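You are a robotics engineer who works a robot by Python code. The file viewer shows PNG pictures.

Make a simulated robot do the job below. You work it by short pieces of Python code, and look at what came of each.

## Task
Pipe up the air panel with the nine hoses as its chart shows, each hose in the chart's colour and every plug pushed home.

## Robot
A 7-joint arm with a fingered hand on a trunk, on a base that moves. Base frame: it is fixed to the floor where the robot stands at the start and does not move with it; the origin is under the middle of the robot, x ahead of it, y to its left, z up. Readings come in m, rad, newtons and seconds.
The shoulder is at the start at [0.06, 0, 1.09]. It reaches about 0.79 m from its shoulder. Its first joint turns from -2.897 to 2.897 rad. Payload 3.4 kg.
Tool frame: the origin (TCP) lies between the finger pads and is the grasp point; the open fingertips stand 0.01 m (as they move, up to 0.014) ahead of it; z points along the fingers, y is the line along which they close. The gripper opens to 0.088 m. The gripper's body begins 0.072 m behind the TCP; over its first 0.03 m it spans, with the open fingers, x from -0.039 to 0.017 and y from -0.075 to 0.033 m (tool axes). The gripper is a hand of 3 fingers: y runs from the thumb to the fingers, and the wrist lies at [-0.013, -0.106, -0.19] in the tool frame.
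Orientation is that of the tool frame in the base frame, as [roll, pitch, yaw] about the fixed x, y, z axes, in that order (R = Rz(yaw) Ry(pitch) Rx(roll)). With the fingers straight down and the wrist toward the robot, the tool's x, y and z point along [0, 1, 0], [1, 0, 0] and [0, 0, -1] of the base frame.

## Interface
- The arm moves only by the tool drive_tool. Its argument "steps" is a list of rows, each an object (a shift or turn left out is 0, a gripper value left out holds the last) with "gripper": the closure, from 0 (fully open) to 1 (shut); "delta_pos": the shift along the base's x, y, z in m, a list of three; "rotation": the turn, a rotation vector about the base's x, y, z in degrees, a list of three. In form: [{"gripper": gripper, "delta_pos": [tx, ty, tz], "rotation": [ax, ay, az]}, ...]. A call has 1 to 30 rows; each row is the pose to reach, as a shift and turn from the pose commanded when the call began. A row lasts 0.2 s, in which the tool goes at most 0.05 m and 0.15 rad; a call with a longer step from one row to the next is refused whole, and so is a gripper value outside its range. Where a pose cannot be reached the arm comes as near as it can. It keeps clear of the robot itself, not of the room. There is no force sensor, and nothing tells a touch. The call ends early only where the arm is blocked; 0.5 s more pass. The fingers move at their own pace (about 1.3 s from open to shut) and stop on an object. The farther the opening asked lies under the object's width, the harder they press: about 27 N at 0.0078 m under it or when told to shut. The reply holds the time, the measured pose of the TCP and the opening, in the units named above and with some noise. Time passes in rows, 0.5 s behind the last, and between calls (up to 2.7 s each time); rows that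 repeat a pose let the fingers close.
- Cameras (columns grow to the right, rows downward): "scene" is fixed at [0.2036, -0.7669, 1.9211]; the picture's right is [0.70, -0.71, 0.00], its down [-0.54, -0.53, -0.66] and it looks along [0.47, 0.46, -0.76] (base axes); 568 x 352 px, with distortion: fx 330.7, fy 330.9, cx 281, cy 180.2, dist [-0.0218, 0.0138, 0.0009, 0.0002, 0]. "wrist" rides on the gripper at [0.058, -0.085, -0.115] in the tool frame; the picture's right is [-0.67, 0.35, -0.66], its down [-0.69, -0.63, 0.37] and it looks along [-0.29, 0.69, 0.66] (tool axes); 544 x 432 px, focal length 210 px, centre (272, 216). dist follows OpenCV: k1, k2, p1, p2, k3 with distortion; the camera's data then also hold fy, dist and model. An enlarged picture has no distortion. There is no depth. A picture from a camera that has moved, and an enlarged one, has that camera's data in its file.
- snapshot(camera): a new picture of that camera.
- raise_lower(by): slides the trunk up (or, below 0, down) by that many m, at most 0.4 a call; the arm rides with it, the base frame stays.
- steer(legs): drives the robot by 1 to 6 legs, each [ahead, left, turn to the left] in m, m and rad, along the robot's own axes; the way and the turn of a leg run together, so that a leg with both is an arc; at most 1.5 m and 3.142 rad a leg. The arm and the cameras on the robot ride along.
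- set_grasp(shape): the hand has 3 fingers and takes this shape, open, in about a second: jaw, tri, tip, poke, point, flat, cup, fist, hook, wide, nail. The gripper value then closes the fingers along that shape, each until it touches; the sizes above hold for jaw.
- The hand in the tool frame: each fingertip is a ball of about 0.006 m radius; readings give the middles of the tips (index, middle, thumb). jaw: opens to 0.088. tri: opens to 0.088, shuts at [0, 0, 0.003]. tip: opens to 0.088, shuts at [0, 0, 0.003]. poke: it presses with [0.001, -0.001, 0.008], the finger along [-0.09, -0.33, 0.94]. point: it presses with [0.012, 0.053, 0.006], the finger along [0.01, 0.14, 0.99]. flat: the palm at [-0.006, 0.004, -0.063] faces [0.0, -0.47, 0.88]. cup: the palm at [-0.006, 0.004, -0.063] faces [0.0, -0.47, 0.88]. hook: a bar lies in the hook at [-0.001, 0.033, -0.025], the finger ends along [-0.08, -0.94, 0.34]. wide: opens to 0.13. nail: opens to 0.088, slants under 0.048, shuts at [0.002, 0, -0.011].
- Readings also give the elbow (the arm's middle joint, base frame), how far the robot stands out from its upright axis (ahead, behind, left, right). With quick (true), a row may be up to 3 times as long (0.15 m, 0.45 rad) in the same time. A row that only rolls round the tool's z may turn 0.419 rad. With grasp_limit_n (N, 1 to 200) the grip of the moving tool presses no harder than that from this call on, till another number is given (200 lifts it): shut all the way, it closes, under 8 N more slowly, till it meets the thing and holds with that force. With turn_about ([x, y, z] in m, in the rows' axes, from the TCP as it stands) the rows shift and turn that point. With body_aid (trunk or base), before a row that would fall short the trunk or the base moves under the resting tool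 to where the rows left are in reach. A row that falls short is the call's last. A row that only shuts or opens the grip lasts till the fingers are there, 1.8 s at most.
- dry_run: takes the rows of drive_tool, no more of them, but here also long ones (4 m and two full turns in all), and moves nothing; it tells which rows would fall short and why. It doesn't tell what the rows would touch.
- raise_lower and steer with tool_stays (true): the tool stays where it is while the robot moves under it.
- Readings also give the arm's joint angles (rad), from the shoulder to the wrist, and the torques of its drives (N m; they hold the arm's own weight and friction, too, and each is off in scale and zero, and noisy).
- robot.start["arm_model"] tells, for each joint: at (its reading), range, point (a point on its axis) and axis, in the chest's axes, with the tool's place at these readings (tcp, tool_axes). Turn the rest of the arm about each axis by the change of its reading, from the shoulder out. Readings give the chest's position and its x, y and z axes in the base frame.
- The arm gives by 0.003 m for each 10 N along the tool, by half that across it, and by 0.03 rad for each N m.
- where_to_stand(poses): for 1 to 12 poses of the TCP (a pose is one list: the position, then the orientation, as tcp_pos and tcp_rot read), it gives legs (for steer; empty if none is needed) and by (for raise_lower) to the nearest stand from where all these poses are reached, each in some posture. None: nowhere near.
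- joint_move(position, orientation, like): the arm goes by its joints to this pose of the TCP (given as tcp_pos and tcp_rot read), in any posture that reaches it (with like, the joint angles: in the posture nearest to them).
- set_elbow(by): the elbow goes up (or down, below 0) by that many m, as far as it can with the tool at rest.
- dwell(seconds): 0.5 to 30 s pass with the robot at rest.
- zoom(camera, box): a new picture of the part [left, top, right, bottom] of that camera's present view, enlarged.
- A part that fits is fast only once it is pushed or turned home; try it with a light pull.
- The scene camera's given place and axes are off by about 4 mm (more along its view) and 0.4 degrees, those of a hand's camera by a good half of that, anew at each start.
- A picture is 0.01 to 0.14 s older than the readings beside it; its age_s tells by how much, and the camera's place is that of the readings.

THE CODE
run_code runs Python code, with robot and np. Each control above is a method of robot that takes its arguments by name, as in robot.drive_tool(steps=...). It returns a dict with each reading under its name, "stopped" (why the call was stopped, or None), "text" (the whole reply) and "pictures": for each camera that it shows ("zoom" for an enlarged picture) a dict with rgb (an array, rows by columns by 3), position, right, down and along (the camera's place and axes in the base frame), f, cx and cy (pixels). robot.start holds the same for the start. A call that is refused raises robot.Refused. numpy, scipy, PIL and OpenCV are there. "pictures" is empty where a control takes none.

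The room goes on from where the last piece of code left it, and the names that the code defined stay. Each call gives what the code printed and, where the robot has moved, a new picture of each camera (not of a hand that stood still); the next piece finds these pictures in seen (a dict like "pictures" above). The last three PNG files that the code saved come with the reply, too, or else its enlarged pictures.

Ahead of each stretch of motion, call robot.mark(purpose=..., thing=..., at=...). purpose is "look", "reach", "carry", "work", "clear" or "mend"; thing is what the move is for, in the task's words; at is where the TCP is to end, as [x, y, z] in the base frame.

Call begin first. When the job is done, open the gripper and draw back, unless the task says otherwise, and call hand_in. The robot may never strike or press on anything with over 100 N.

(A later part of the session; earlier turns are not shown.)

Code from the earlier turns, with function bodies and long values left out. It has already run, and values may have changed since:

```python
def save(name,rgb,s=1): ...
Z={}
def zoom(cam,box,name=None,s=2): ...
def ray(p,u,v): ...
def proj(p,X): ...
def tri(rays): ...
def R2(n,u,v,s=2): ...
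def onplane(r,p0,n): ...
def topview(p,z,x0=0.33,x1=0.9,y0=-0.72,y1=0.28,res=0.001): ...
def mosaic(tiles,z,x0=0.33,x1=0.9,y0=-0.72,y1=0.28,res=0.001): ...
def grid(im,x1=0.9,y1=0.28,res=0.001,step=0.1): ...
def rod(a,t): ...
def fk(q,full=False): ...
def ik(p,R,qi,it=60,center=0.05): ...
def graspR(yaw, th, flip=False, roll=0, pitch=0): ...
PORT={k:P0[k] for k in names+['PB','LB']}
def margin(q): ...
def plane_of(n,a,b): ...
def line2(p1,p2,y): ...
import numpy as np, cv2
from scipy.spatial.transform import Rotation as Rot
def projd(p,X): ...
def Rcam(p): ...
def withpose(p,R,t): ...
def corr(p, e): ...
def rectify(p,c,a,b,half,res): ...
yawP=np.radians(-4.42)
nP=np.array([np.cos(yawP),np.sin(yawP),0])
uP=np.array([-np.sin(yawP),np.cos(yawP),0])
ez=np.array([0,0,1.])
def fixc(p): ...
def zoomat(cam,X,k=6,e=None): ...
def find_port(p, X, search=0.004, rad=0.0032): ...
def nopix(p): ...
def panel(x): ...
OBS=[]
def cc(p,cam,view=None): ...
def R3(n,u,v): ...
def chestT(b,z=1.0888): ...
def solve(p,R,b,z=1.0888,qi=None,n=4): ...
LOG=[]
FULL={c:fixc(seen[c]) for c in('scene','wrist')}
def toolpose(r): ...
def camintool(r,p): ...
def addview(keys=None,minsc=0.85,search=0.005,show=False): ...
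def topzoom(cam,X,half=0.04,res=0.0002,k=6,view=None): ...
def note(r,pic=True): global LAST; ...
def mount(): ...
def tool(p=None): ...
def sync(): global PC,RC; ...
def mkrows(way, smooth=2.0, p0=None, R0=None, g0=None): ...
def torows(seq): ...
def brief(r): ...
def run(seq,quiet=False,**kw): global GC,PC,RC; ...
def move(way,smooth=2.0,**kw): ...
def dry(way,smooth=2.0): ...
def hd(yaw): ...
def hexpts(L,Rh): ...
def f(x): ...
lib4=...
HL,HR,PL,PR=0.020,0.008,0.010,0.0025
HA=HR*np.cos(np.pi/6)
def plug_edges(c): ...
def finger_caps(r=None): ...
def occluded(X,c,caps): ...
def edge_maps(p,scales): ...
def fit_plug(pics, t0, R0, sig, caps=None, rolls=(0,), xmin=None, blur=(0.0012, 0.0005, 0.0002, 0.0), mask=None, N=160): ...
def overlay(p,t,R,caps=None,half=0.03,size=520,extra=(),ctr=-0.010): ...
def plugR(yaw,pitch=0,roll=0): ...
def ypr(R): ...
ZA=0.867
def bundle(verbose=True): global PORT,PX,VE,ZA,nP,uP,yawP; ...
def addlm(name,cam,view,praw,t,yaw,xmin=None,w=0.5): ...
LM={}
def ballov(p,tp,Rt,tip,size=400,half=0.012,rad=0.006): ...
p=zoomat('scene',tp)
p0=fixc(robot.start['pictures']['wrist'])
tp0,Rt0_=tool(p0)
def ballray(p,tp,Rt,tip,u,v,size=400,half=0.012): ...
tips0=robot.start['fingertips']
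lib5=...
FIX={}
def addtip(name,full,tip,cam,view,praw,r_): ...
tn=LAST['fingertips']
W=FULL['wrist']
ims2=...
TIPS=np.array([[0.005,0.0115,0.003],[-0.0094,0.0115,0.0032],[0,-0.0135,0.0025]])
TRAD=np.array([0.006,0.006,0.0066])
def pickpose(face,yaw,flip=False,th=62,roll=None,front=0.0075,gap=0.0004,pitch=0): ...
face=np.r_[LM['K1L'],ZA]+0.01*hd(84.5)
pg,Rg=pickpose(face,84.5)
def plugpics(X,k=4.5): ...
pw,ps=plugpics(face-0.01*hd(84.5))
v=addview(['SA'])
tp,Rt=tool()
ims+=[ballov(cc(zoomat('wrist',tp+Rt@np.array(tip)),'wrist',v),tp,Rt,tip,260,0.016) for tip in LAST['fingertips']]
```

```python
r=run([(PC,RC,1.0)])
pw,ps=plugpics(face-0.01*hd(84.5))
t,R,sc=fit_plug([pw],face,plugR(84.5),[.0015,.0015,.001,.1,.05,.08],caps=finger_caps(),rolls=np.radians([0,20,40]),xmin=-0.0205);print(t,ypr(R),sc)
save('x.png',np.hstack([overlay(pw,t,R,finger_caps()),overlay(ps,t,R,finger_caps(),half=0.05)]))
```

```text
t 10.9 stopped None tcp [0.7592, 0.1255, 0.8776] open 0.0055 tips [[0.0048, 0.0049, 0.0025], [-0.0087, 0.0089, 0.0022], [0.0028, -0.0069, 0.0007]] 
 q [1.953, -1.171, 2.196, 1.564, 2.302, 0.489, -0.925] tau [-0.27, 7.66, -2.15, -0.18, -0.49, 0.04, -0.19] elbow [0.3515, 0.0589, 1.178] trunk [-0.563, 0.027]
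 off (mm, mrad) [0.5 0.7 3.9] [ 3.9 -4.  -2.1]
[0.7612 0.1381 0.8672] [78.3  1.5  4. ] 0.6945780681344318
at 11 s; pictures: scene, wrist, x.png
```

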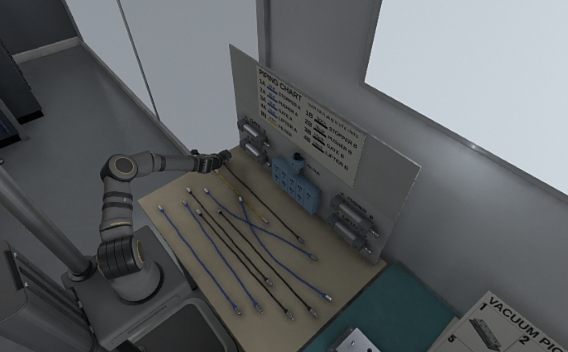

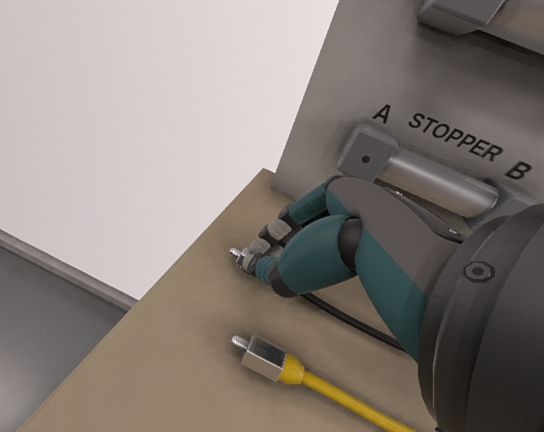

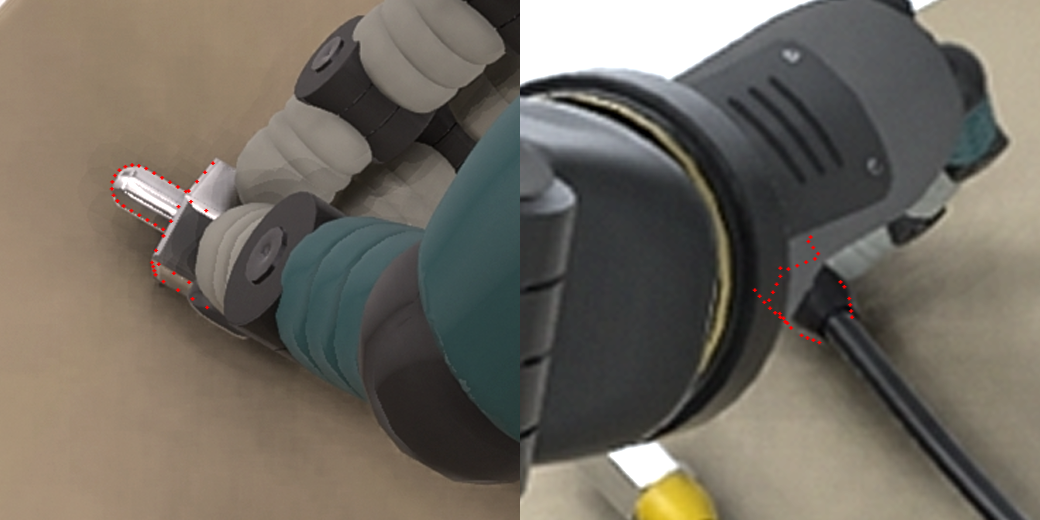

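```python
robot.mark(purpose='mend',thing='first black hose, left plug',at=[0.759,0.125,0.872])
R1=graspR(82,62)
r=run([(PC+[0,0,0.002],RC,0.72)]+mkrows([dict(p=PC+[0,-0.006,0.024],R=R1,g=0.6,v=0.012)],1.5,p0=PC+[0,0,0.002],g0=0.72))
r=note(robot.set_grasp(shape='tip'));GC=0.0;brief(r)
pw,ps=plugpics(face-0.01*hd(84.5))
t,R,sc=fit_plug([pw],face,plugR(81),[.002,.002,.0002,.03,.02,.08],caps=finger_caps());print(t,ypr(R),sc)
save('x.png',np.hstack([overlay(pw,t,R,finger_caps()),overlay(ps,t,R,finger_caps(),half=0.08)]))
```

```text
t 12.5 stopped None tcp [0.7589, 0.1188, 0.8981] open 0.0338 tips [[0.0047, 0.0242, 0.003], [-0.0089, 0.0227, 0.0033], [0.0, -0.0241, 0.0014]] 
 q [2.025, -1.059, 2.232, 1.506, 1.796, 0.49, -0.483] tau [0.18, 12.34, -4.72, -3.42, 0.21, -0.11, 0.02] elbow [0.3623, 0.0389, 1.1987] trunk [-0.563, 0.027]
 off (mm, mrad) [-0.8 -0.2  0.9] [-0.8 -0.7 -1.3]
t 13.4 stopped None tcp [0.7589, 0.1188, 0.8982] open 0.0782 tips [[0.0002, 0.0466, 0.0038], [-0.0085, -0.0032, -0.0357], [0.0004, -0.0494, 0.0003]] 
 q [2.025, -1.059, 2.232, 1.506, 1.796, 0.49, -0.482] tau [0.04, 12.12, -4.5, -3.25, 0.27, -0.19, 0.0] elbow [0.3623, 0.0389, 1.1987] trunk [-0.563, 0.027]
[0.7596 0.1379 0.867 ] [81.4 -0.5  1.8] 0.6789125191736863
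at 14 s; pictures: scene, wrist, x.png
```

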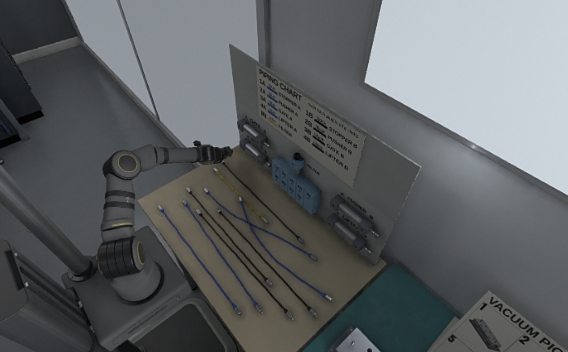

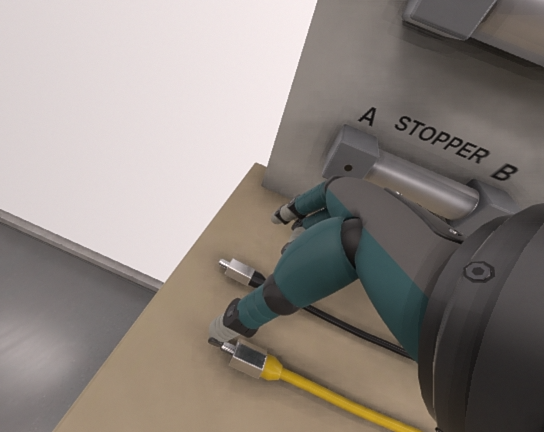

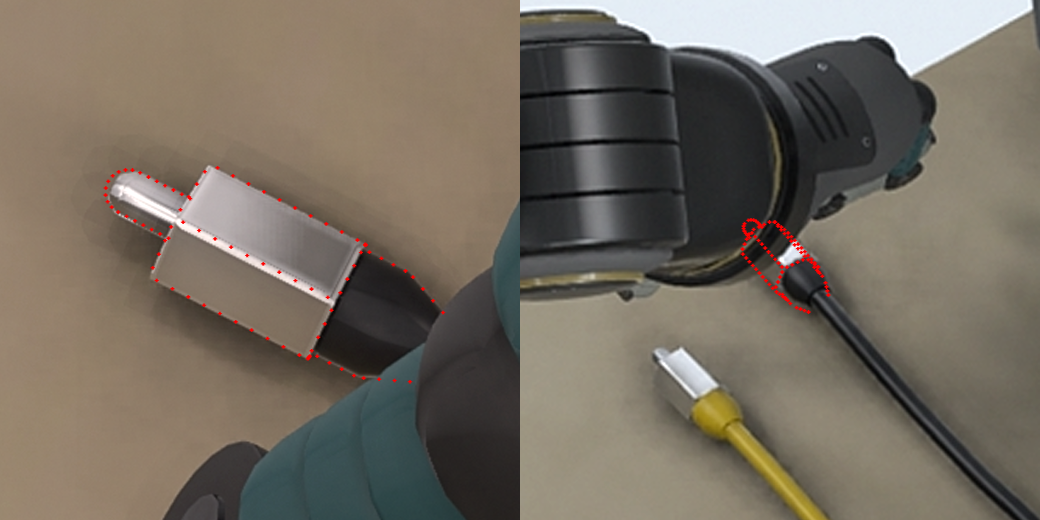

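```python
def pickpose(face,yaw,flip=False,th=62,roll=0,back=0.011,h=0.0,pitch=0):
    R=graspR(yaw,th,flip,roll,pitch);d=plugR(yaw,pitch)[:,0]
    return np.array(face)-back*d+h*ez-R@np.array([0,-0.0005,0.003]),R
face=t.copy();yaw=81.4
pg,Rg=pickpose(face,yaw);print(pg)
robot.mark(purpose='reach',thing='first black hose, left plug',at=[float(x) for x in pg])
sync()
seq=mkrows([dict(p=pg-0.016*Rg[:,2],R=Rg,n=4),dict(p=pg,v=0.007)],1.5,g0=0.72)
r=run(seq)
tp,Rt=tool();print([(tp+Rt@np.array(t)).round(4) for t in LAST['fingertips']])
pw,ps=plugpics(face-0.01*hd(yaw));im0=overlay(pw,face,plugR(yaw),finger_caps())
r=run([(PC,RC,1.0)],grasp_limit_n=10)
tp,Rt=tool();print([(tp+Rt@np.array(t)).round(4) for t in LAST['fingertips']])
pw,ps=plugpics(face-0.01*hd(yaw))
t,R,sc=fit_plug([pw],face,plugR(yaw),[.0015,.0015,.001,.1,.05,.08],caps=finger_caps(),rolls=np.radians([0,20,40]));print(t,ypr(R),sc)
save('x.png',np.hstack([im0,overlay(pw,t,R,finger_caps()),overlay(ps,t,R,finger_caps(),half=0.05)]))
```

```text
[0.7582 0.1255 0.8696]
t 16.3 stopped None tcp [0.7597, 0.1274, 0.8703] open 0.024 tips [[0.0001, 0.0177, 0.0031], [-0.0084, -0.0031, -0.04], [0.0003, -0.0182, 0.002]] 
 q [2.033, -1.127, 2.262, 1.471, 1.878, 0.461, -0.52] tau [-0.39, 10.84, -3.26, -2.91, 0.17, -0.06, 0.04] elbow [0.3649, 0.0456, 1.182] trunk [-0.563, 0.027]
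 off (mm, mrad) [1.5 0.8 1.6] [-0.9  0.4  3.5]
[array([0.7774, 0.1252, 0.8685]), array([0.7528, 0.1008, 0.9026]), array([0.7419, 0.1301, 0.8696])]
t 17.4 stopped None tcp [0.7592, 0.1274, 0.8698] open 0.0125 tips [[0.0017, 0.0082, 0.0035], [-0.0083, -0.0026, -0.0406], [0.0005, -0.0134, 0.002]] 
 q [2.033, -1.127, 2.264, 1.471, 1.878, 0.459, -0.518] tau [0.17, 10.99, -3.97, -2.72, 0.19, -0.27, -0.04] elbow [0.3649, 0.0456, 1.182] trunk [-0.563, 0.027]
 off (mm, mrad) [0.6 1.5 0.6] [-0.5 -0.2  0.8]
[array([0.7674, 0.1289, 0.8679]), array([0.7523, 0.1013, 0.9022]), array([0.7458, 0.1303, 0.8687])]
[0.761  0.1384 0.8671] [81.8  1.3 42.7] 0.6947762952805484
at 19 s; pictures: scene, wrist, x.png
```

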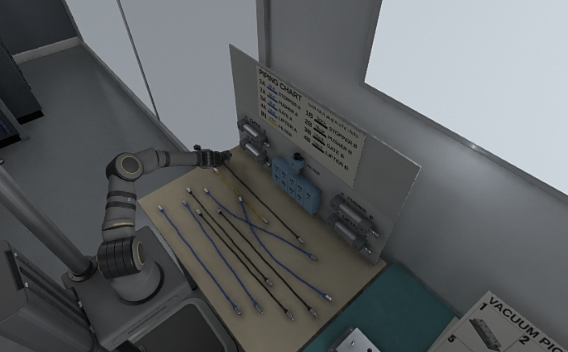

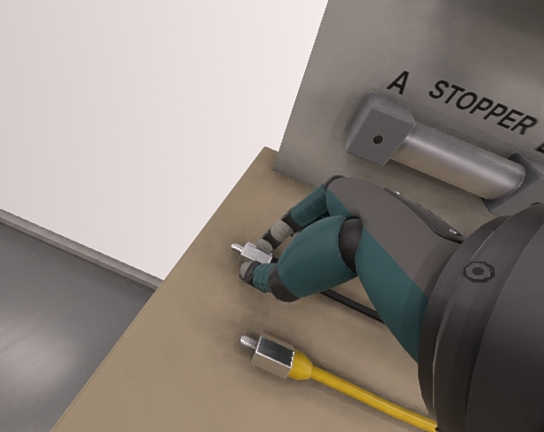

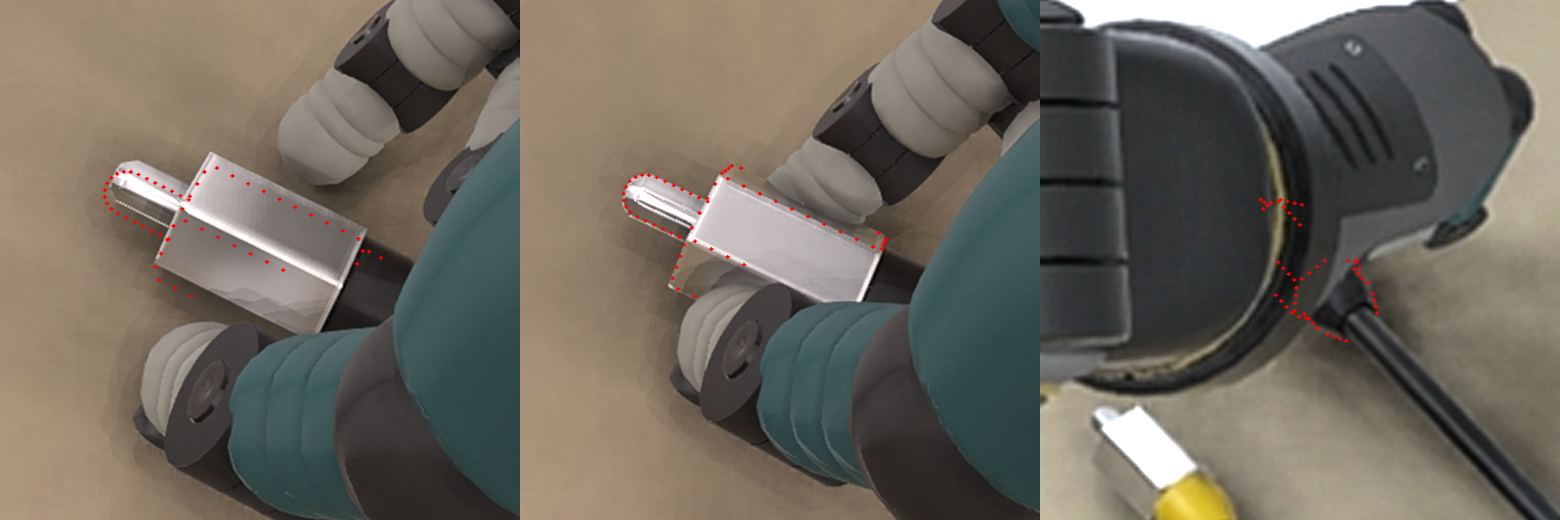

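```python
def hold(t,R):
    global HT,HR_
    tp,Rt=tool();HT=Rt.T@(t-tp);HR_=Rt.T@R
def held():
    tp,Rt=tool();return tp+Rt@HT,Rt@HR_
def showhold():
    a=HR_[:,0];print('in hand: face',(HT*1e3).round(1),'tilt %.1f side %.1f'%(np.degrees(np.arctan2(abs(a[0]),a[2])),np.degrees(np.arcsin(a[1]))))
hold(t,R);showhold()
robot.mark(purpose='carry',thing='first black hose, plug for STOPPER B',at=[float(x) for x in PORT['SB']-0.012*nP])
yd=np.degrees(yawP)
r=move([dict(p=PC+[0,0,0.025],v=0.008),dict(p=[0.735,0.06,0.935],R=graspR(50,62),v=0.03)],grasp_limit_n=20)
t,R=held();pw,ps=plugpics(t-0.01*R[:,0])
t,R,sc=fit_plug([pw],t,R,[.0015,.0015,.0015,.2,.12,.12],caps=finger_caps(),rolls=np.radians([0,-15,15]),N=300);print(t,ypr(R),sc);hold(t,R);showhold()
save('x.png',np.hstack([overlay(pw,t,R,finger_caps()),overlay(ps,t,R,finger_caps(),half=0.05)]))
```

```text
in hand: face [8.8 0.4 8.2] tilt 60.8 side -0.4
t 22.4 stopped None tcp [0.7371, 0.0617, 0.9333] open 0.0089 tips [[0.0012, 0.0069, 0.0036], [-0.0071, -0.0005, -0.0493], [0.0014, -0.0103, 0.0015]] 
 q [1.681, -1.141, 1.88, 1.714, 1.276, 0.45, 0.588] tau [0.03, 9.79, -6.29, -2.29, -0.03, -0.58, 0.07] elbow [0.292, 0.0795, 1.1888] trunk [-0.563, 0.027]
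 off (mm, mrad) [1.1 2.  0. ] [ 6.5  1.9 -2. ]
[0.7454 0.07   0.9341] [ 44.3 -11.6  40. ] 0.5093965220796011
in hand: face [10.2  2.   6.5] tilt 73.4 side 5.4
at 24 s; pictures: scene, wrist, x.png
```

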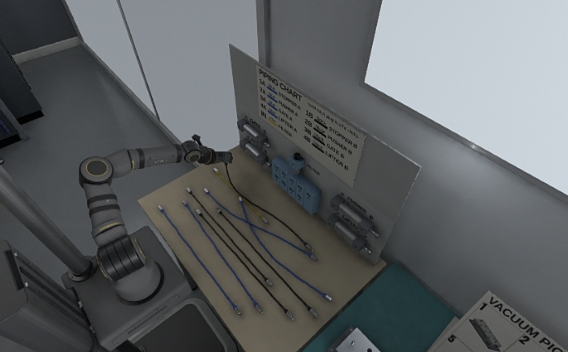

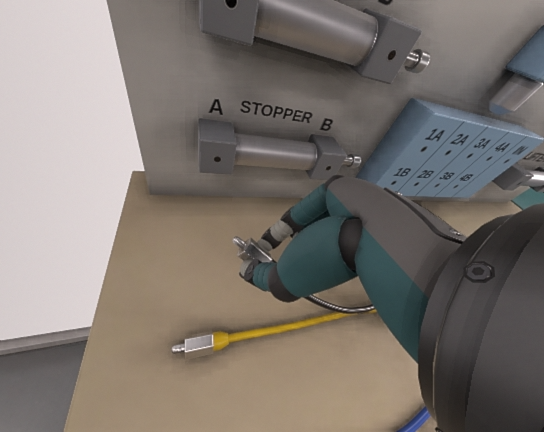

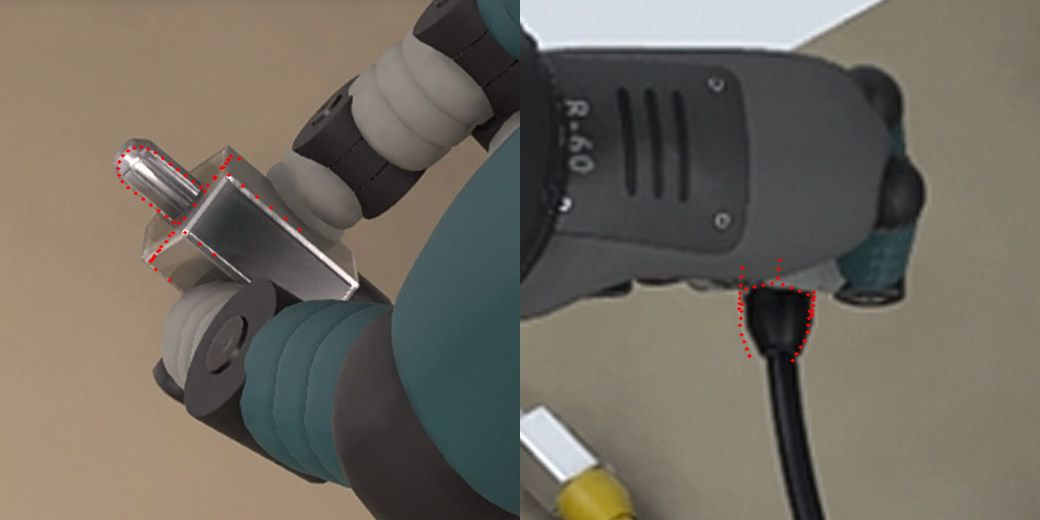

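```python
v=addview();bundle()
t,R=held();pw=cc(zoomat('wrist',t-0.01*R[:,0],4.5),'wrist',v);ps=cc(zoomat('scene',t,6),'scene')
best=[]
for pit in(-15,-25,-35):
  for yw in (40,50):
    tp,Rt=tool();R0=plugR(yw,pit,30);t0=tp+Rt@np.array([0,-0.001,0.003])+0.011*R0[:,0]
    t,R,sc=fit_plug([pw],t0,R0,[.0015,.0015,.0015,.15,.1,.1],caps=finger_caps(),rolls=np.radians([0,15]),N=300);print(t,ypr(R),sc);best.append((sc,t,R))
sc,t,R=max(best,key=lambda a:a[0]);hold(t,R);showhold()
save('x.png',np.hstack([overlay(pw,t,R,finger_caps()),overlay(ps,t,R,finger_caps(),half=0.05)]))
save('y.png',zoomat('scene',[0.7,-0.15,0.88],3)['rgb'],2)
```

```text
view 4 1A(0.98 1.4 0.5) 2A(0.98 1.6 0.4) 3A(0.99 1.9 0.5) 4A(0.97 2.3 0.4) IN(0.98 2.7 0.5) 1B(0.99 1.7 0.8) 2B(0.99 1.8 0.8) 3B(0.98 2.3 0.8) 4B(0.99 2.7 0.9) GB(0.93 0.4 0.1) SA(0.91 -0.1 0.7) SB(0.92 0.6 0.7) LA(0.97 4.1 0.9)
rms 0.71 panel [ 0.8069 -0.2423 -0.0888  0.0439  0.9826  0.9307  1.0865  0.9457  1.0505  0.3195  0.1997 -0.1996 -0.3194] sd [0.3 0.2 0.5 0.  0.4 0.4 0.4 0.4 0.4 0.1 0.1 0.1 0.1] ZA 0.8679 0.4
scene [ 0.4  7.2  1.3  1.4 -0.4  5. ] wrist [-2.5  0.6  0.2  3.3 -2.2  3.4]
 view 2 [ 0.   0.2 -0.3  0.1 -0.  -0.3]
 view 3 [-0.3  0.1  0.2  0.1  0.5  0. ]
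 view 4 [ 0.6 -0.4 -0.  -0.1 -0.2  0.1]
[0.7455 0.0708 0.9369] [ 51.  -24.9  35.7] 0.6371070104315766
[0.7452 0.0711 0.9374] [ 53.7 -28.8  34.6] 0.6631596501814567
[0.7451 0.0712 0.9377] [ 53.4 -28.8  34.9] 0.6680022654609061
[0.7449 0.0712 0.938 ] [ 53.8 -28.9  34.6] 0.6679915501337356
[0.7446 0.0714 0.9384] [ 53.6 -29.1  35.1] 0.6646800520208339
[0.7442 0.0716 0.9391] [ 54.2 -29.2  33.4] 0.6609792242917917
in hand: face [12.5  1.   3.7] tilt 90.6 side -3.2
at 26 s; pictures: x.png, y.png
```

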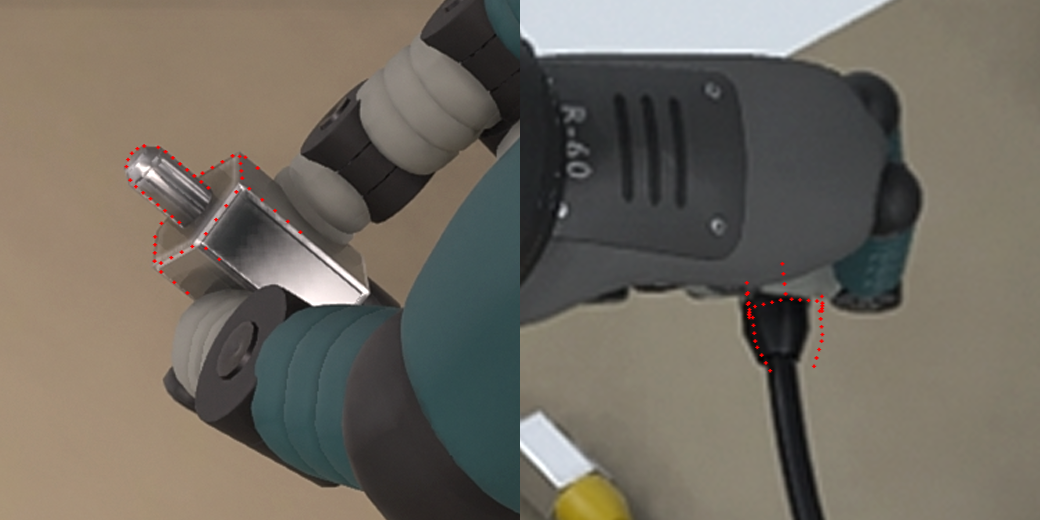

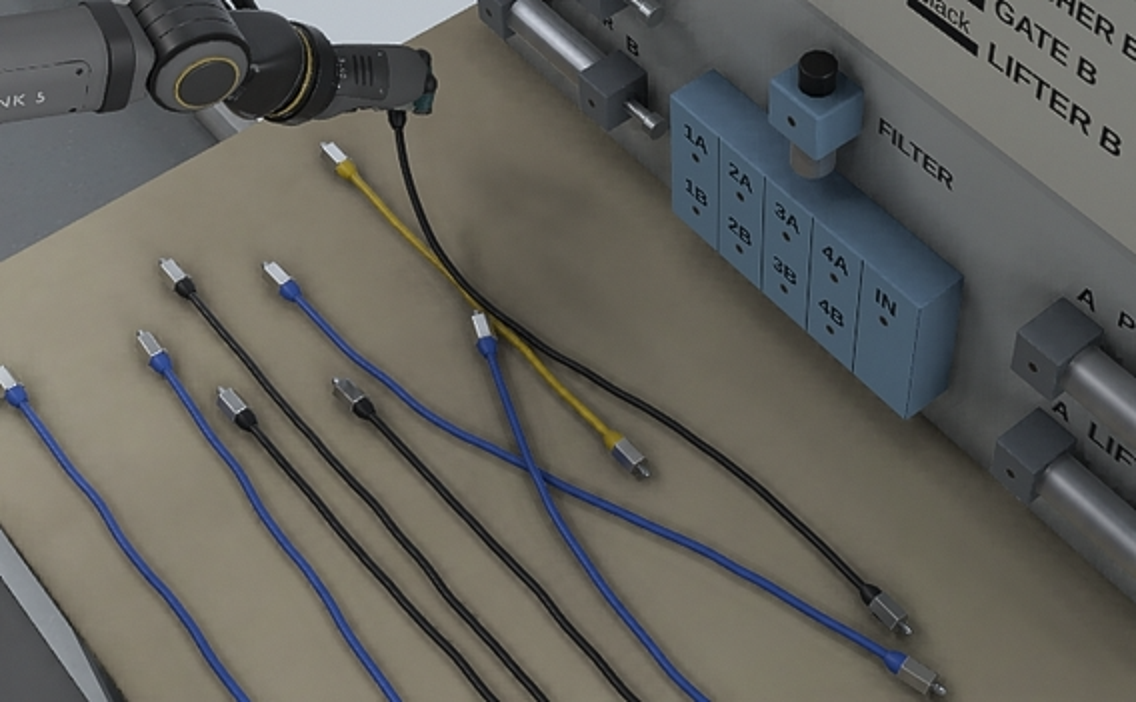

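```python
PIV=np.array([0.001,-0.0015,0.003])
Ri=graspR(yd,58)
piv=PORT['SB']-nP*(0.012+0.0186)-ez*0.0115
pi=piv-Ri@PIV
way=[dict(p=[0.755,-0.01,0.94],R=graspR(10,59),v=0.03),dict(p=pi,R=Ri,v=0.015)]
dry(way)
r=move(way)
```

```text
11 rows: every row is in reach
fingertips at the last pose, as now bent (base frame): [[0.794, -0.048, 0.934], [0.76, -0.037, 0.974], [0.795, -0.03, 0.935]]
t 28.6 stopped None tcp [0.7933, -0.0394, 0.9361] open 0.0087 tips [[0.0012, 0.0069, 0.0036], [-0.0071, -0.0005, -0.0493], [0.001, -0.0115, 0.0022]] 
 q [2.047, -1.398, 1.834, 1.082, 0.501, 1.061, 2.093] tau [0.56, 13.58, -5.5, -1.61, -0.52, -0.16, 0.04] elbow [0.3784, 0.05, 1.1269] trunk [-0.563, 0.027]
 off (mm, mrad) [ 0.4  1.5 -0.1] [ 3.6 -5.7  1.4]
at 29 s; pictures: scene, wrist
```

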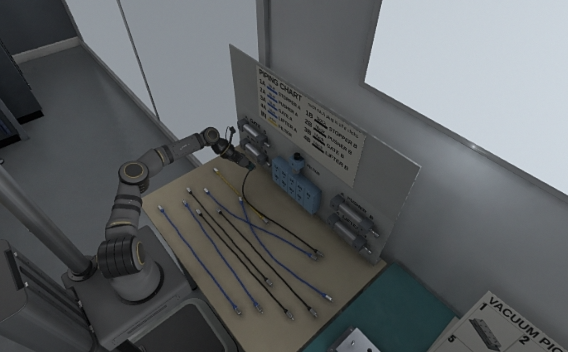

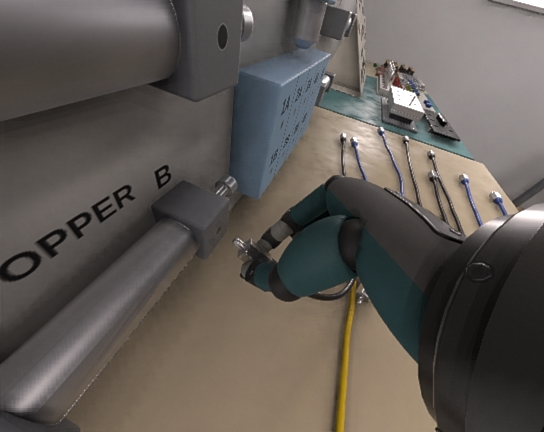

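```python
def fresh():
    for c in('scene','wrist'): FULL[c]=fixc(robot.snapshot(camera=c)['pictures'][c])
def ring(k,r=0.0032): an=np.linspace(0,6.283,16)[:,None];return PORT[k]+r*(np.cos(an)*uP+np.sin(an)*ez)
def rel(t,R,k):
    tip=t+R[:,0]*PL-PORT[k];a=R[:,0]
    print('tip to %s: in %.1f left %.1f up %.1f | axis left %.1f up %.1f deg'%(k,tip@nP*1e3,tip@uP*1e3,tip[2]*1e3,np.degrees(np.arcsin(a@uP)),np.degrees(np.arcsin(a[2]))))
fresh();v=addview();bundle()
tp,Rt=tool();pw=cc(zoomat('wrist',tp+0.012*nP,4),'wrist',v);ps=cc(zoomat('scene',tp,6),'scene')
best=[]
for pit in(-15,-30,-45):
    R0=plugR(yd+3,pit,30);t0=tp+Rt@PIV+0.0115*R0[:,0]
    t,R,sc=fit_plug([pw],t0,R0,[.001,.001,.001,.15,.1,.1],caps=finger_caps(),rolls=np.radians([0,15,-15]),N=300);print(t,ypr(R),sc);best.append((sc,t,R))
sc,t,R=max(best,key=lambda a:a[0]);hold(t,R);showhold();rel(t,R,'SB')
ex=[(ring('SB'),(0,255,0))]
save('x.png',np.hstack([overlay(pw,t,R,finger_caps(),extra=ex,ctr=0.003),overlay(ps,t,R,finger_caps(),half=0.04,extra=ex)]))
```

```text
view 5 1A(0.98 0.9 0.4) 2A(0.98 0.2 0.3) 3A(0.96 0.3 0.1) 4A(0.98 0.2 0.4) IN(0.96 0.2 0.6) 1B(0.98 0.9 0.8) 2B(0.98 0.4 0.4) 3B(0.97 0.4 0.4) 4B(0.97 0.5 0.4) GB(0.91 0.5 0.0) -SB(0.72)
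rms 0.73 panel [ 0.8068 -0.2422 -0.0885  0.0439  0.9827  0.9308  1.0866  0.9458  1.0507  0.3195  0.1997 -0.1996 -0.3194] sd [0.2 0.2 0.5 0.  0.3 0.3 0.3 0.3 0.3 0.1 0.1 0.1 0.1] ZA 0.8679 0.4
scene [ 0.5  7.1  1.   1.4 -0.5  4.9] wrist [-1.8  0.9  0.2  3.2 -2.   3.2]
 view 3 [-0.3  0.1  0.1  0.1  0.4  0. ]
 view 4 [ 0.5 -0.7 -0.   0.  -0.2  0.1]
 view 5 [ 0.6  0.4  0.2 -0.   0.1 -0.1]
[ 0.8041 -0.0422  0.939 ] [  0.5 -31.7  29.4] 0.6438407826005358
[ 0.8039 -0.0412  0.9404] [  0.4 -31.6  29.5] 0.6477869111121795
[ 0.8038 -0.0404  0.9415] [ -0.2 -32.3  31.8] 0.6110280952559263
in hand: face [12.4 -0.4  2.8] tilt 89.3 side -4.7
tip to SB: in -12.1 left 1.0 up -0.2 | axis left 4.6 up 31.6 deg
at 29 s; pictures: x.png
```

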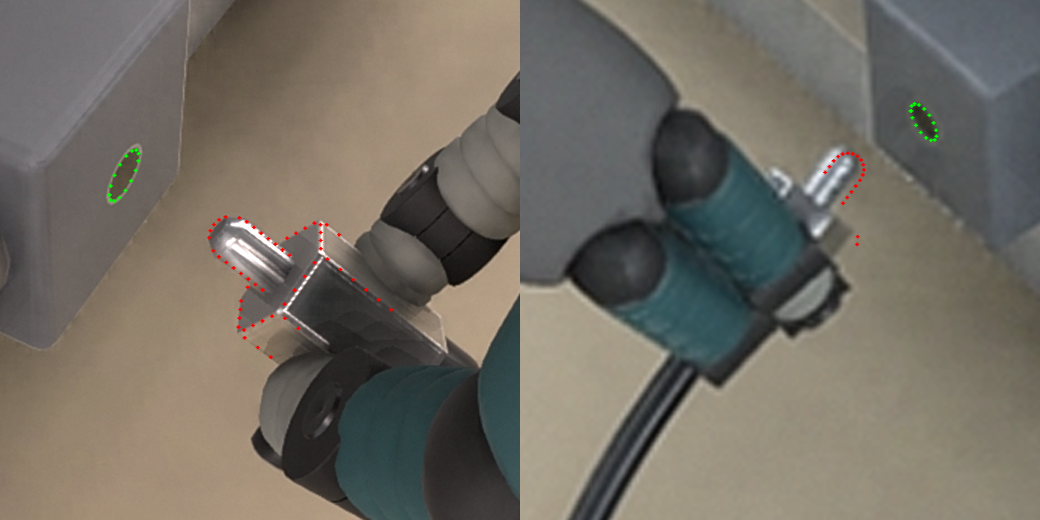

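```python
lib4=lib4.replace("k=~occluded(P@R.T+t,p['position'],caps)","k=~occluded(P@R.T+t,p['position'],caps if i==0 else None)").replace("S+=(0.8*al+0.2*J[...,2]).sum(1);tot+=len(P)","wt=1 if i==0 else 1.5;S+=wt*(0.8*al+0.2*J[...,2]).sum(1);tot+=wt*len(P)")
open('lib4.py','w').write(lib4);exec(lib4)
for k_ in range(2):
    t,R,sc=fit_plug([pw,ps],t,R,[.001,.001,.001,.05,.04,.04],caps=finger_caps(),xmin=[-1,0.0003],N=400,blur=(0.0007,0.0004,0.0002,0));print(t,ypr(R),sc);hold(t,R);showhold();rel(t,R,'SB')
save('x.png',np.hstack([overlay(pw,t,R,finger_caps(),extra=ex,ctr=0.008,half=0.022),overlay(ps,t,R,None,half=0.022,ctr=0.008,extra=ex)]))
```

```text
[ 0.8037 -0.04    0.942 ] [  0.2 -31.6  30.3] 0.6006601571562853
in hand: face [13.  -1.6  1.2] tilt 89.4 side -4.6
tip to SB: in -12.5 left 2.2 up 1.4 | axis left 4.5 up 31.6 deg
[ 0.8037 -0.0399  0.9421] [  0.1 -31.7  30.8] 0.6005293476092389
in hand: face [13.  -1.6  1.2] tilt 89.4 side -4.5
tip to SB: in -12.5 left 2.3 up 1.5 | axis left 4.4 up 31.7 deg
at 29 s; pictures: x.png
```

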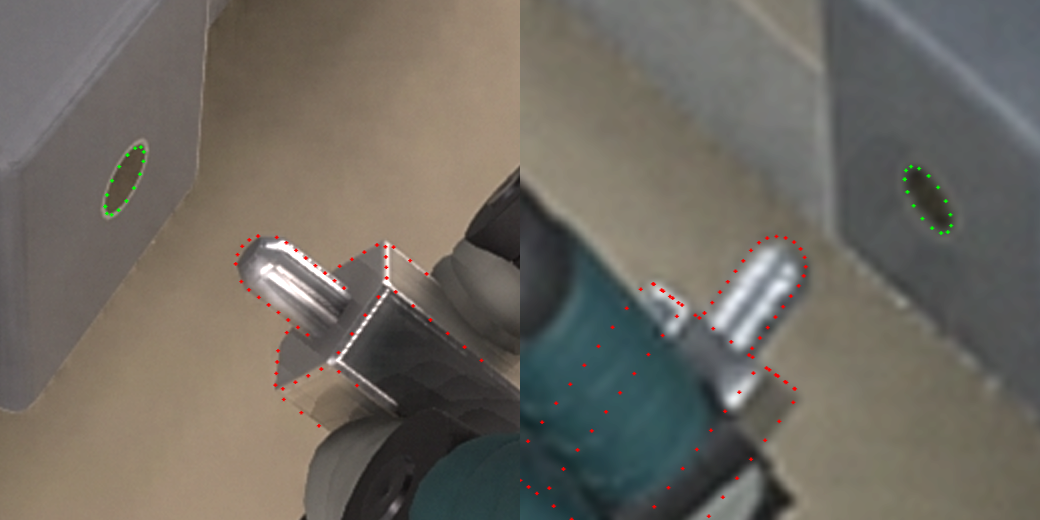

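```python
robot.mark(purpose='work',thing='first black hose, plug into STOPPER B',at=[float(x) for x in PORT['SB']-0.012*nP])
sync()
Rn=Rot.from_euler('z',-4,degrees=True).as_matrix()@RC
ball=HT+HR_[:,0]*0.0075
goal=PORT['SB']+nP*0.0005+ez*0.0003
r=move([dict(p=goal-nP*0.006-Rn@ball,R=Rn,v=0.006),dict(p=goal-Rn@ball,v=0.003)],smooth=1)
def look(k,sig=(.0008,.0008,.0008,.05,.06,.04),xs=0.0003,depth=True,name='x.png',half=0.022):
    t,R=held();pw=cc(zoomat('wrist',t,4.5),'wrist');ps=cc(zoomat('scene',t,6),'scene')
    mk=lambda P:((P@R.T+t-PORT[k])@nP<-0.0005)
    t,R,sc=fit_plug([pw,ps] if xs is not None else [pw],t,R,sig,caps=finger_caps(),xmin=[-1,xs],N=300,mask=mk,blur=(0.0008,0.0004,0.0002,0));print('score %.2f'%sc);hold(t,R);showhold();rel(t,R,k)
    ex=[(ring(k),(0,255,0))]
    save(name,np.hstack([overlay(pw,t,R,finger_caps(),extra=ex,ctr=0.002,half=half),overlay(ps,t,R,finger_caps(),half=half,ctr=0.002,extra=ex)]))
    return t,R
t,R=look('SB')
```

```text
t 30.3 stopped None tcp [0.8079, -0.0421, 0.9362] open 0.0078 tips [[0.0012, 0.0069, 0.0036], [-0.0071, -0.0005, -0.0493], [0.0003, -0.0109, 0.0015]] 
 q [2.196, -1.377, 1.963, 0.859, 0.335, 1.178, 2.234] tau [0.69, 14.75, -5.74, -2.3, -0.8, -0.38, 0.05] elbow [0.4081, 0.0266, 1.1259] trunk [-0.563, 0.027]
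 off (mm, mrad) [-0.3 -0.2  0.2] [-2.8  0.6  0.6]
score 0.72
in hand: face [12.4 -1.3  0.8] tilt 90.6 side -4.7
tip to SB: in 1.5 left -0.4 up 2.0 | axis left 1.4 up 32.8 deg
at 30 s; pictures: scene, wrist, x.png
```

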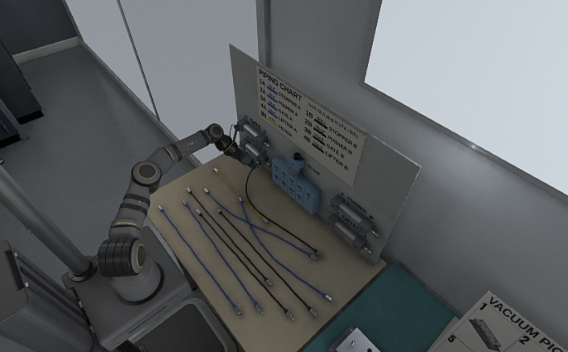

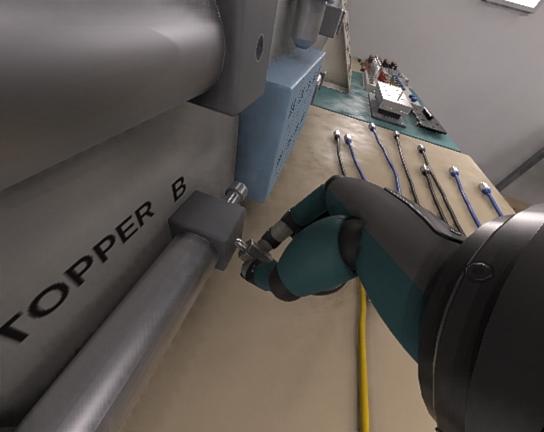

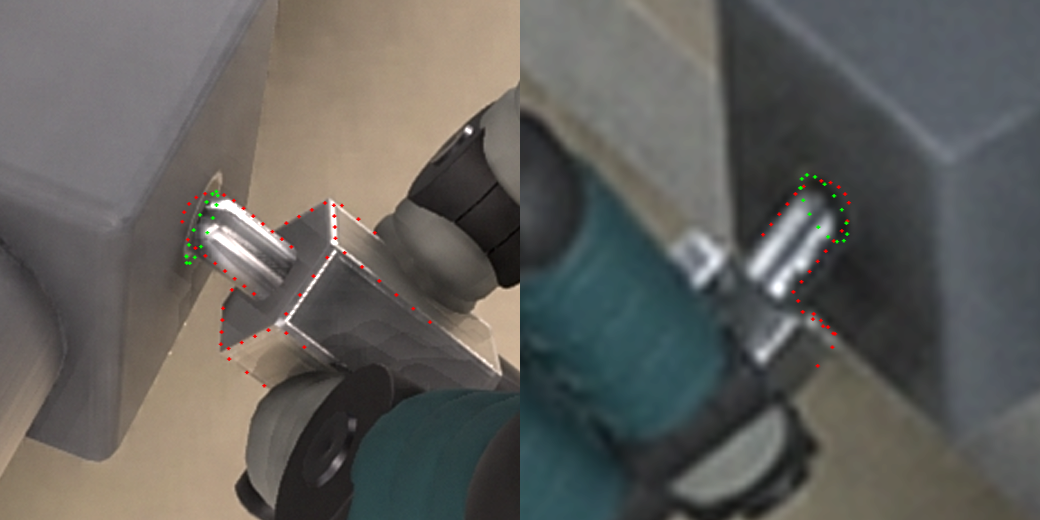

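```python
piv=HT-HR_[:,0]*0.0118;Lp=0.0193
tp,Rt=tool();offs=tp-PC
R0=RC.copy();seq=[]
for s in np.linspace(0,1,9)[1:]:
    al=np.radians(32*(1-s));dep=0.0008+0.0025*s
    Rr=Rot.from_rotvec(-uP*np.radians(4*s)).as_matrix()@R0
    pv=PORT['SB']+nP*dep-Lp*(np.cos(al)*nP+np.sin(al)*ez)
    seq.append((pv-Rr@piv-offs,Rr,1.0))
r=run(seq)
tp,Rt=tool();Rg_=plugR(yd,0,30);hold(tp+Rt@piv+0.0118*nP,Rg_)
t,R=look('SB',sig=(.001,.001,.001,.1,.2,.06))
```

```text
t 32.4 stopped None tcp [0.8061, -0.0429, 0.9441] open 0.0059 tips [[0.0012, 0.0069, 0.0036], [-0.0071, -0.0005, -0.0493], [0.0009, -0.0089, 0.0013]] 
 q [2.152, -1.34, 1.998, 0.941, 0.255, 1.105, 2.309] tau [-0.34, 17.08, -7.76, -4.08, -1.21, -1.58, 0.25] elbow [0.3982, 0.0358, 1.1374] trunk [-0.563, 0.027]
 off (mm, mrad) [-1.4 -0.5 -1.6] [-1.5  3.7 -5.1]
score 0.50
in hand: face [8.7 0.1 8.1] tilt 60.1 side -6.2
tip to SB: in 3.5 left -1.3 up -1.8 | axis left 2.0 up 6.2 deg
at 32 s; pictures: scene, wrist, x.png
```

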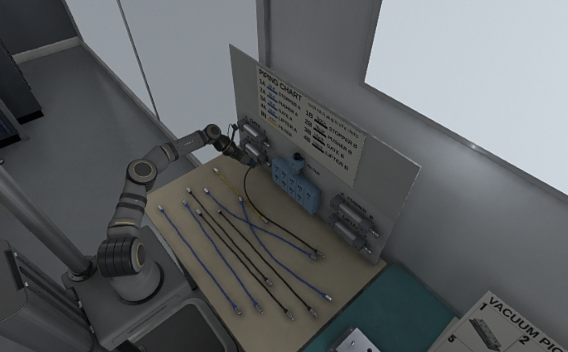

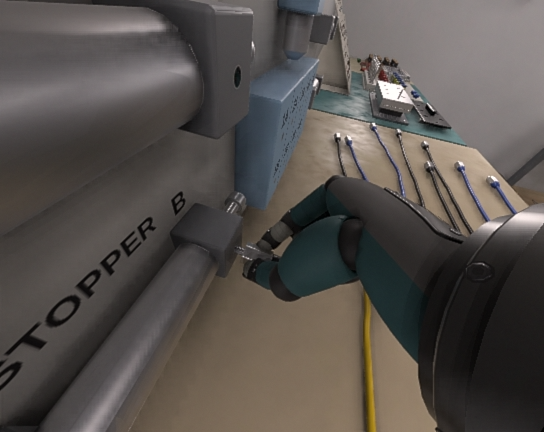

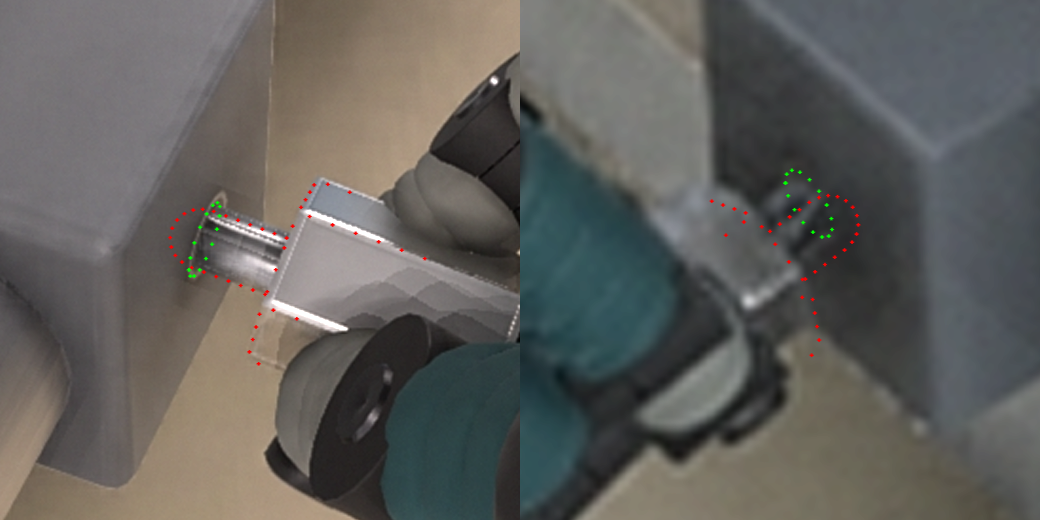

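```python
def force(r,r0):
    q=np.array(r['joint angles']);pp,RR,ps_,ax=fk(q,True);Rb=Rot.from_euler('z',-0.0875).as_matrix()
    J=np.cross(ax,pp-ps_)@Rb.T;d=np.array(r['joint torques'])-np.array(r0['joint torques']);w=1/np.array([1,1.2,1,1,.4,.4,.2])
    F=np.linalg.lstsq(J*w[:,None],d*w,rcond=None)[0]
    return np.array([F@nP,F@uP,F[2]]).round(1)
print('force by hand (in,left,up)',force(LOG[-1],LOG[-2]),force(LOG[-1],LOG[-3]))
def lookin(k,dep,roll=30,name='x.png',sig=(.002,.0004,.0004,.15,.08,.06),show=True):
    R0=plugR(np.degrees(yawP),0,roll);t0=PORT[k]-nP*(PL-dep)
    pw=cc(zoomat('wrist',t0,4.5),'wrist');ps=cc(zoomat('scene',t0,6),'scene')
    t,R,sc=fit_plug([pw],t0,R0,sig,caps=finger_caps(),N=300,mask=lambda P:P[:,0]<PL-dep-0.0015,rolls=np.radians([0,-20,20]),blur=(0.0008,0.0004,0.0002,0))
    print('score %.2f gap %.1f mm roll %.0f'%(sc,(PORT[k]-t)@nP*1e3,ypr(R)[2]));hold(t,R);showhold();rel(t,R,k)
    ex=[(ring(k),(0,255,0))]
    if show: save(name,np.hstack([overlay(pw,t,R,finger_caps(),extra=ex,ctr=-0.004,half=0.026),overlay(ps,t,R,finger_caps(),half=0.03,ctr=-0.004,extra=ex)]))
    return t,R
fresh();t,R=lookin('SB',0.0033)
```

```text
force by hand (in,left,up) [4.  2.4 4.3] [4.6 2.7 6. ]
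score 0.58 gap 7.7 mm roll 32
in hand: face [ 9.2 -1.5  5. ] tilt 55.4 side -5.0
tip to SB: in 2.3 left 0.2 up 0.1 | axis left 0.8 up 1.5 deg
at 32 s; pictures: x.png
```

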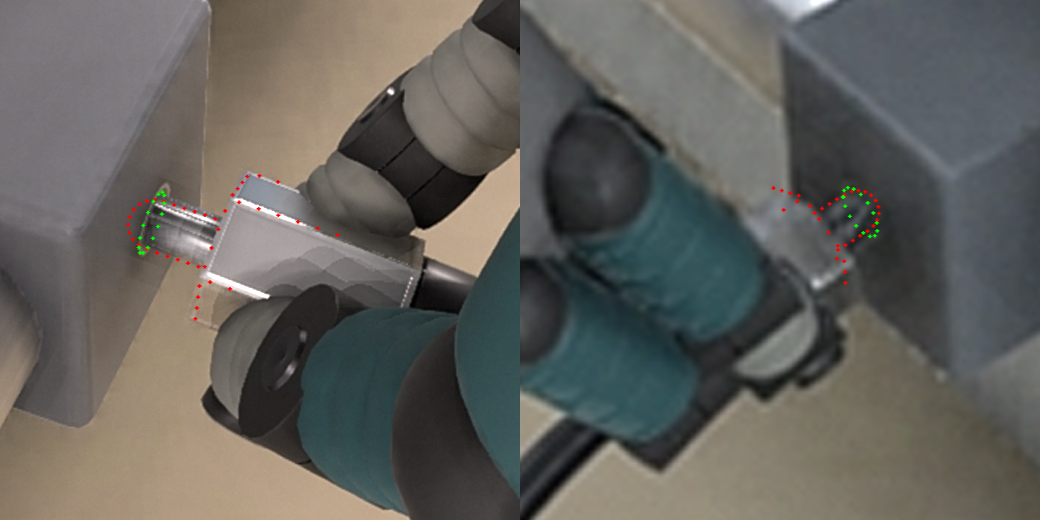

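```python
ref=LOG[-2]
r=move([dict(p=PC+0.006*nP-0.0012*ez-0.0005*uP,v=0.002)],smooth=1)
print('force',force(r,ref));t,R=lookin('SB',0.005)
```

```text
t 33.7 stopped None tcp [0.8094, -0.0419, 0.9437] open 0.006 tips [[0.0012, 0.0071, 0.0028], [-0.0071, -0.0005, -0.0493], [-0.0012, -0.0089, 0.0004]] 
 q [2.169, -1.351, 1.998, 0.909, 0.258, 1.115, 2.311] tau [1.77, 16.38, -8.23, -4.73, -1.43, -2.68, 0.35] elbow [0.4013, 0.029, 1.1319] trunk [-0.563, 0.027]
 off (mm, mrad) [-5.5  1.6 -0.9] [ 1.   1.7 -4.9]
force [12.   1.4  2. ]
score 0.50 gap 7.3 mm roll 17
in hand: face [8.7 0.4 3.6] tilt 59.4 side -5.9
tip to SB: in 2.7 left -0.2 up 1.3 | axis left 1.6 up 5.6 deg
at 34 s; pictures: scene, wrist, x.png
```

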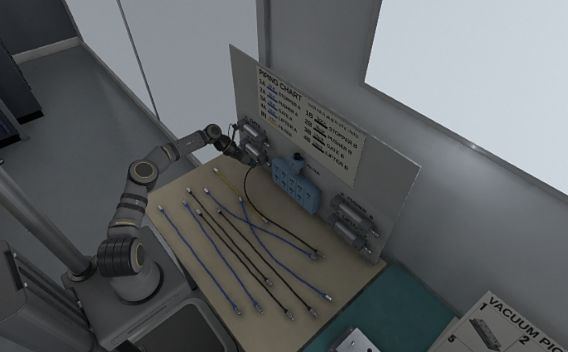

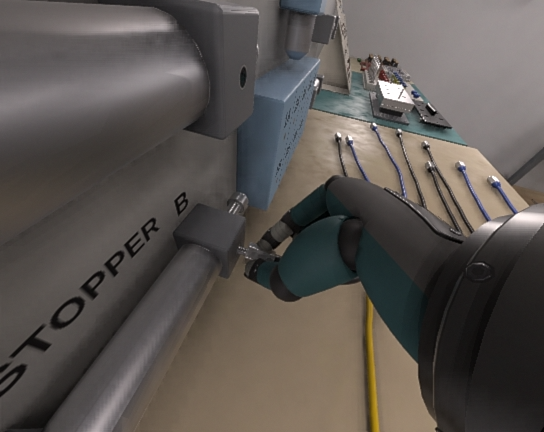

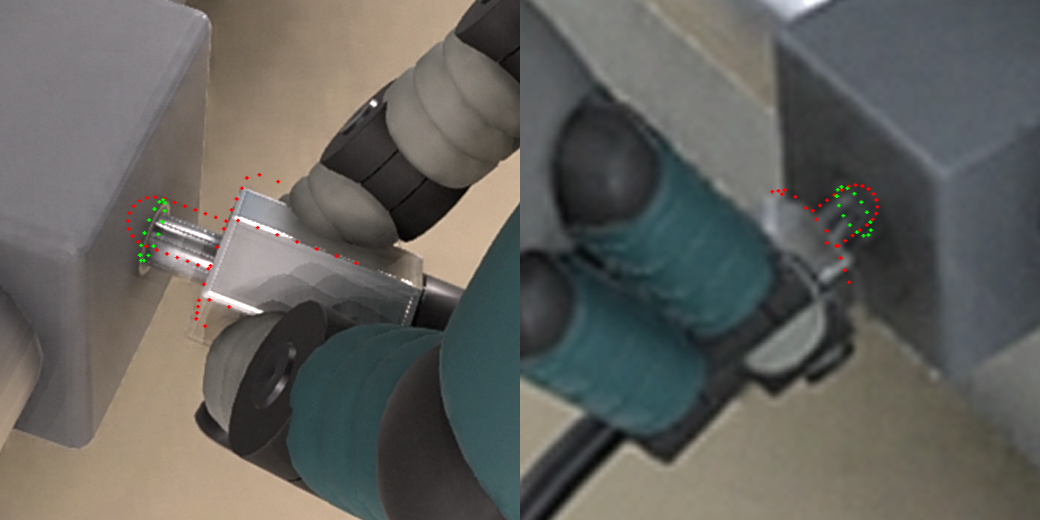

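```python
r=move([dict(p=PC+0.005*nP-0.0004*ez,v=0.002)],smooth=1,grasp_limit_n=200)
print('force',force(r,ref));t,R=lookin('SB',0.005,sig=(.003,.0007,.0007,.15,.08,.06))
```

```text
t 35.0 stopped None tcp [0.814, -0.0432, 0.9454] open 0.0057 tips [[0.0007, 0.0074, 0.0029], [-0.0071, -0.0005, -0.0493], [-0.0069, -0.0062, -0.0005]] 
 q [2.203, -1.363, 1.998, 0.857, 0.26, 1.136, 2.309] tau [0.99, 14.97, -5.45, -3.99, -0.7, -2.58, 0.04] elbow [0.4086, 0.0227, 1.1293] trunk [-0.563, 0.027]
 off (mm, mrad) [-5.5 -0.9  1.1] [-1.8  4.9 -5.2]
force [11.2  2.6 -2.9]
score 0.45 gap 7.4 mm roll 47
in hand: face [ 2.6 -3.1  2.3] tilt 57.8 side -8.7
tip to SB: in 2.5 left 1.7 up -0.1 | axis left 4.5 up 3.8 deg
at 35 s; pictures: scene, wrist, x.png
```

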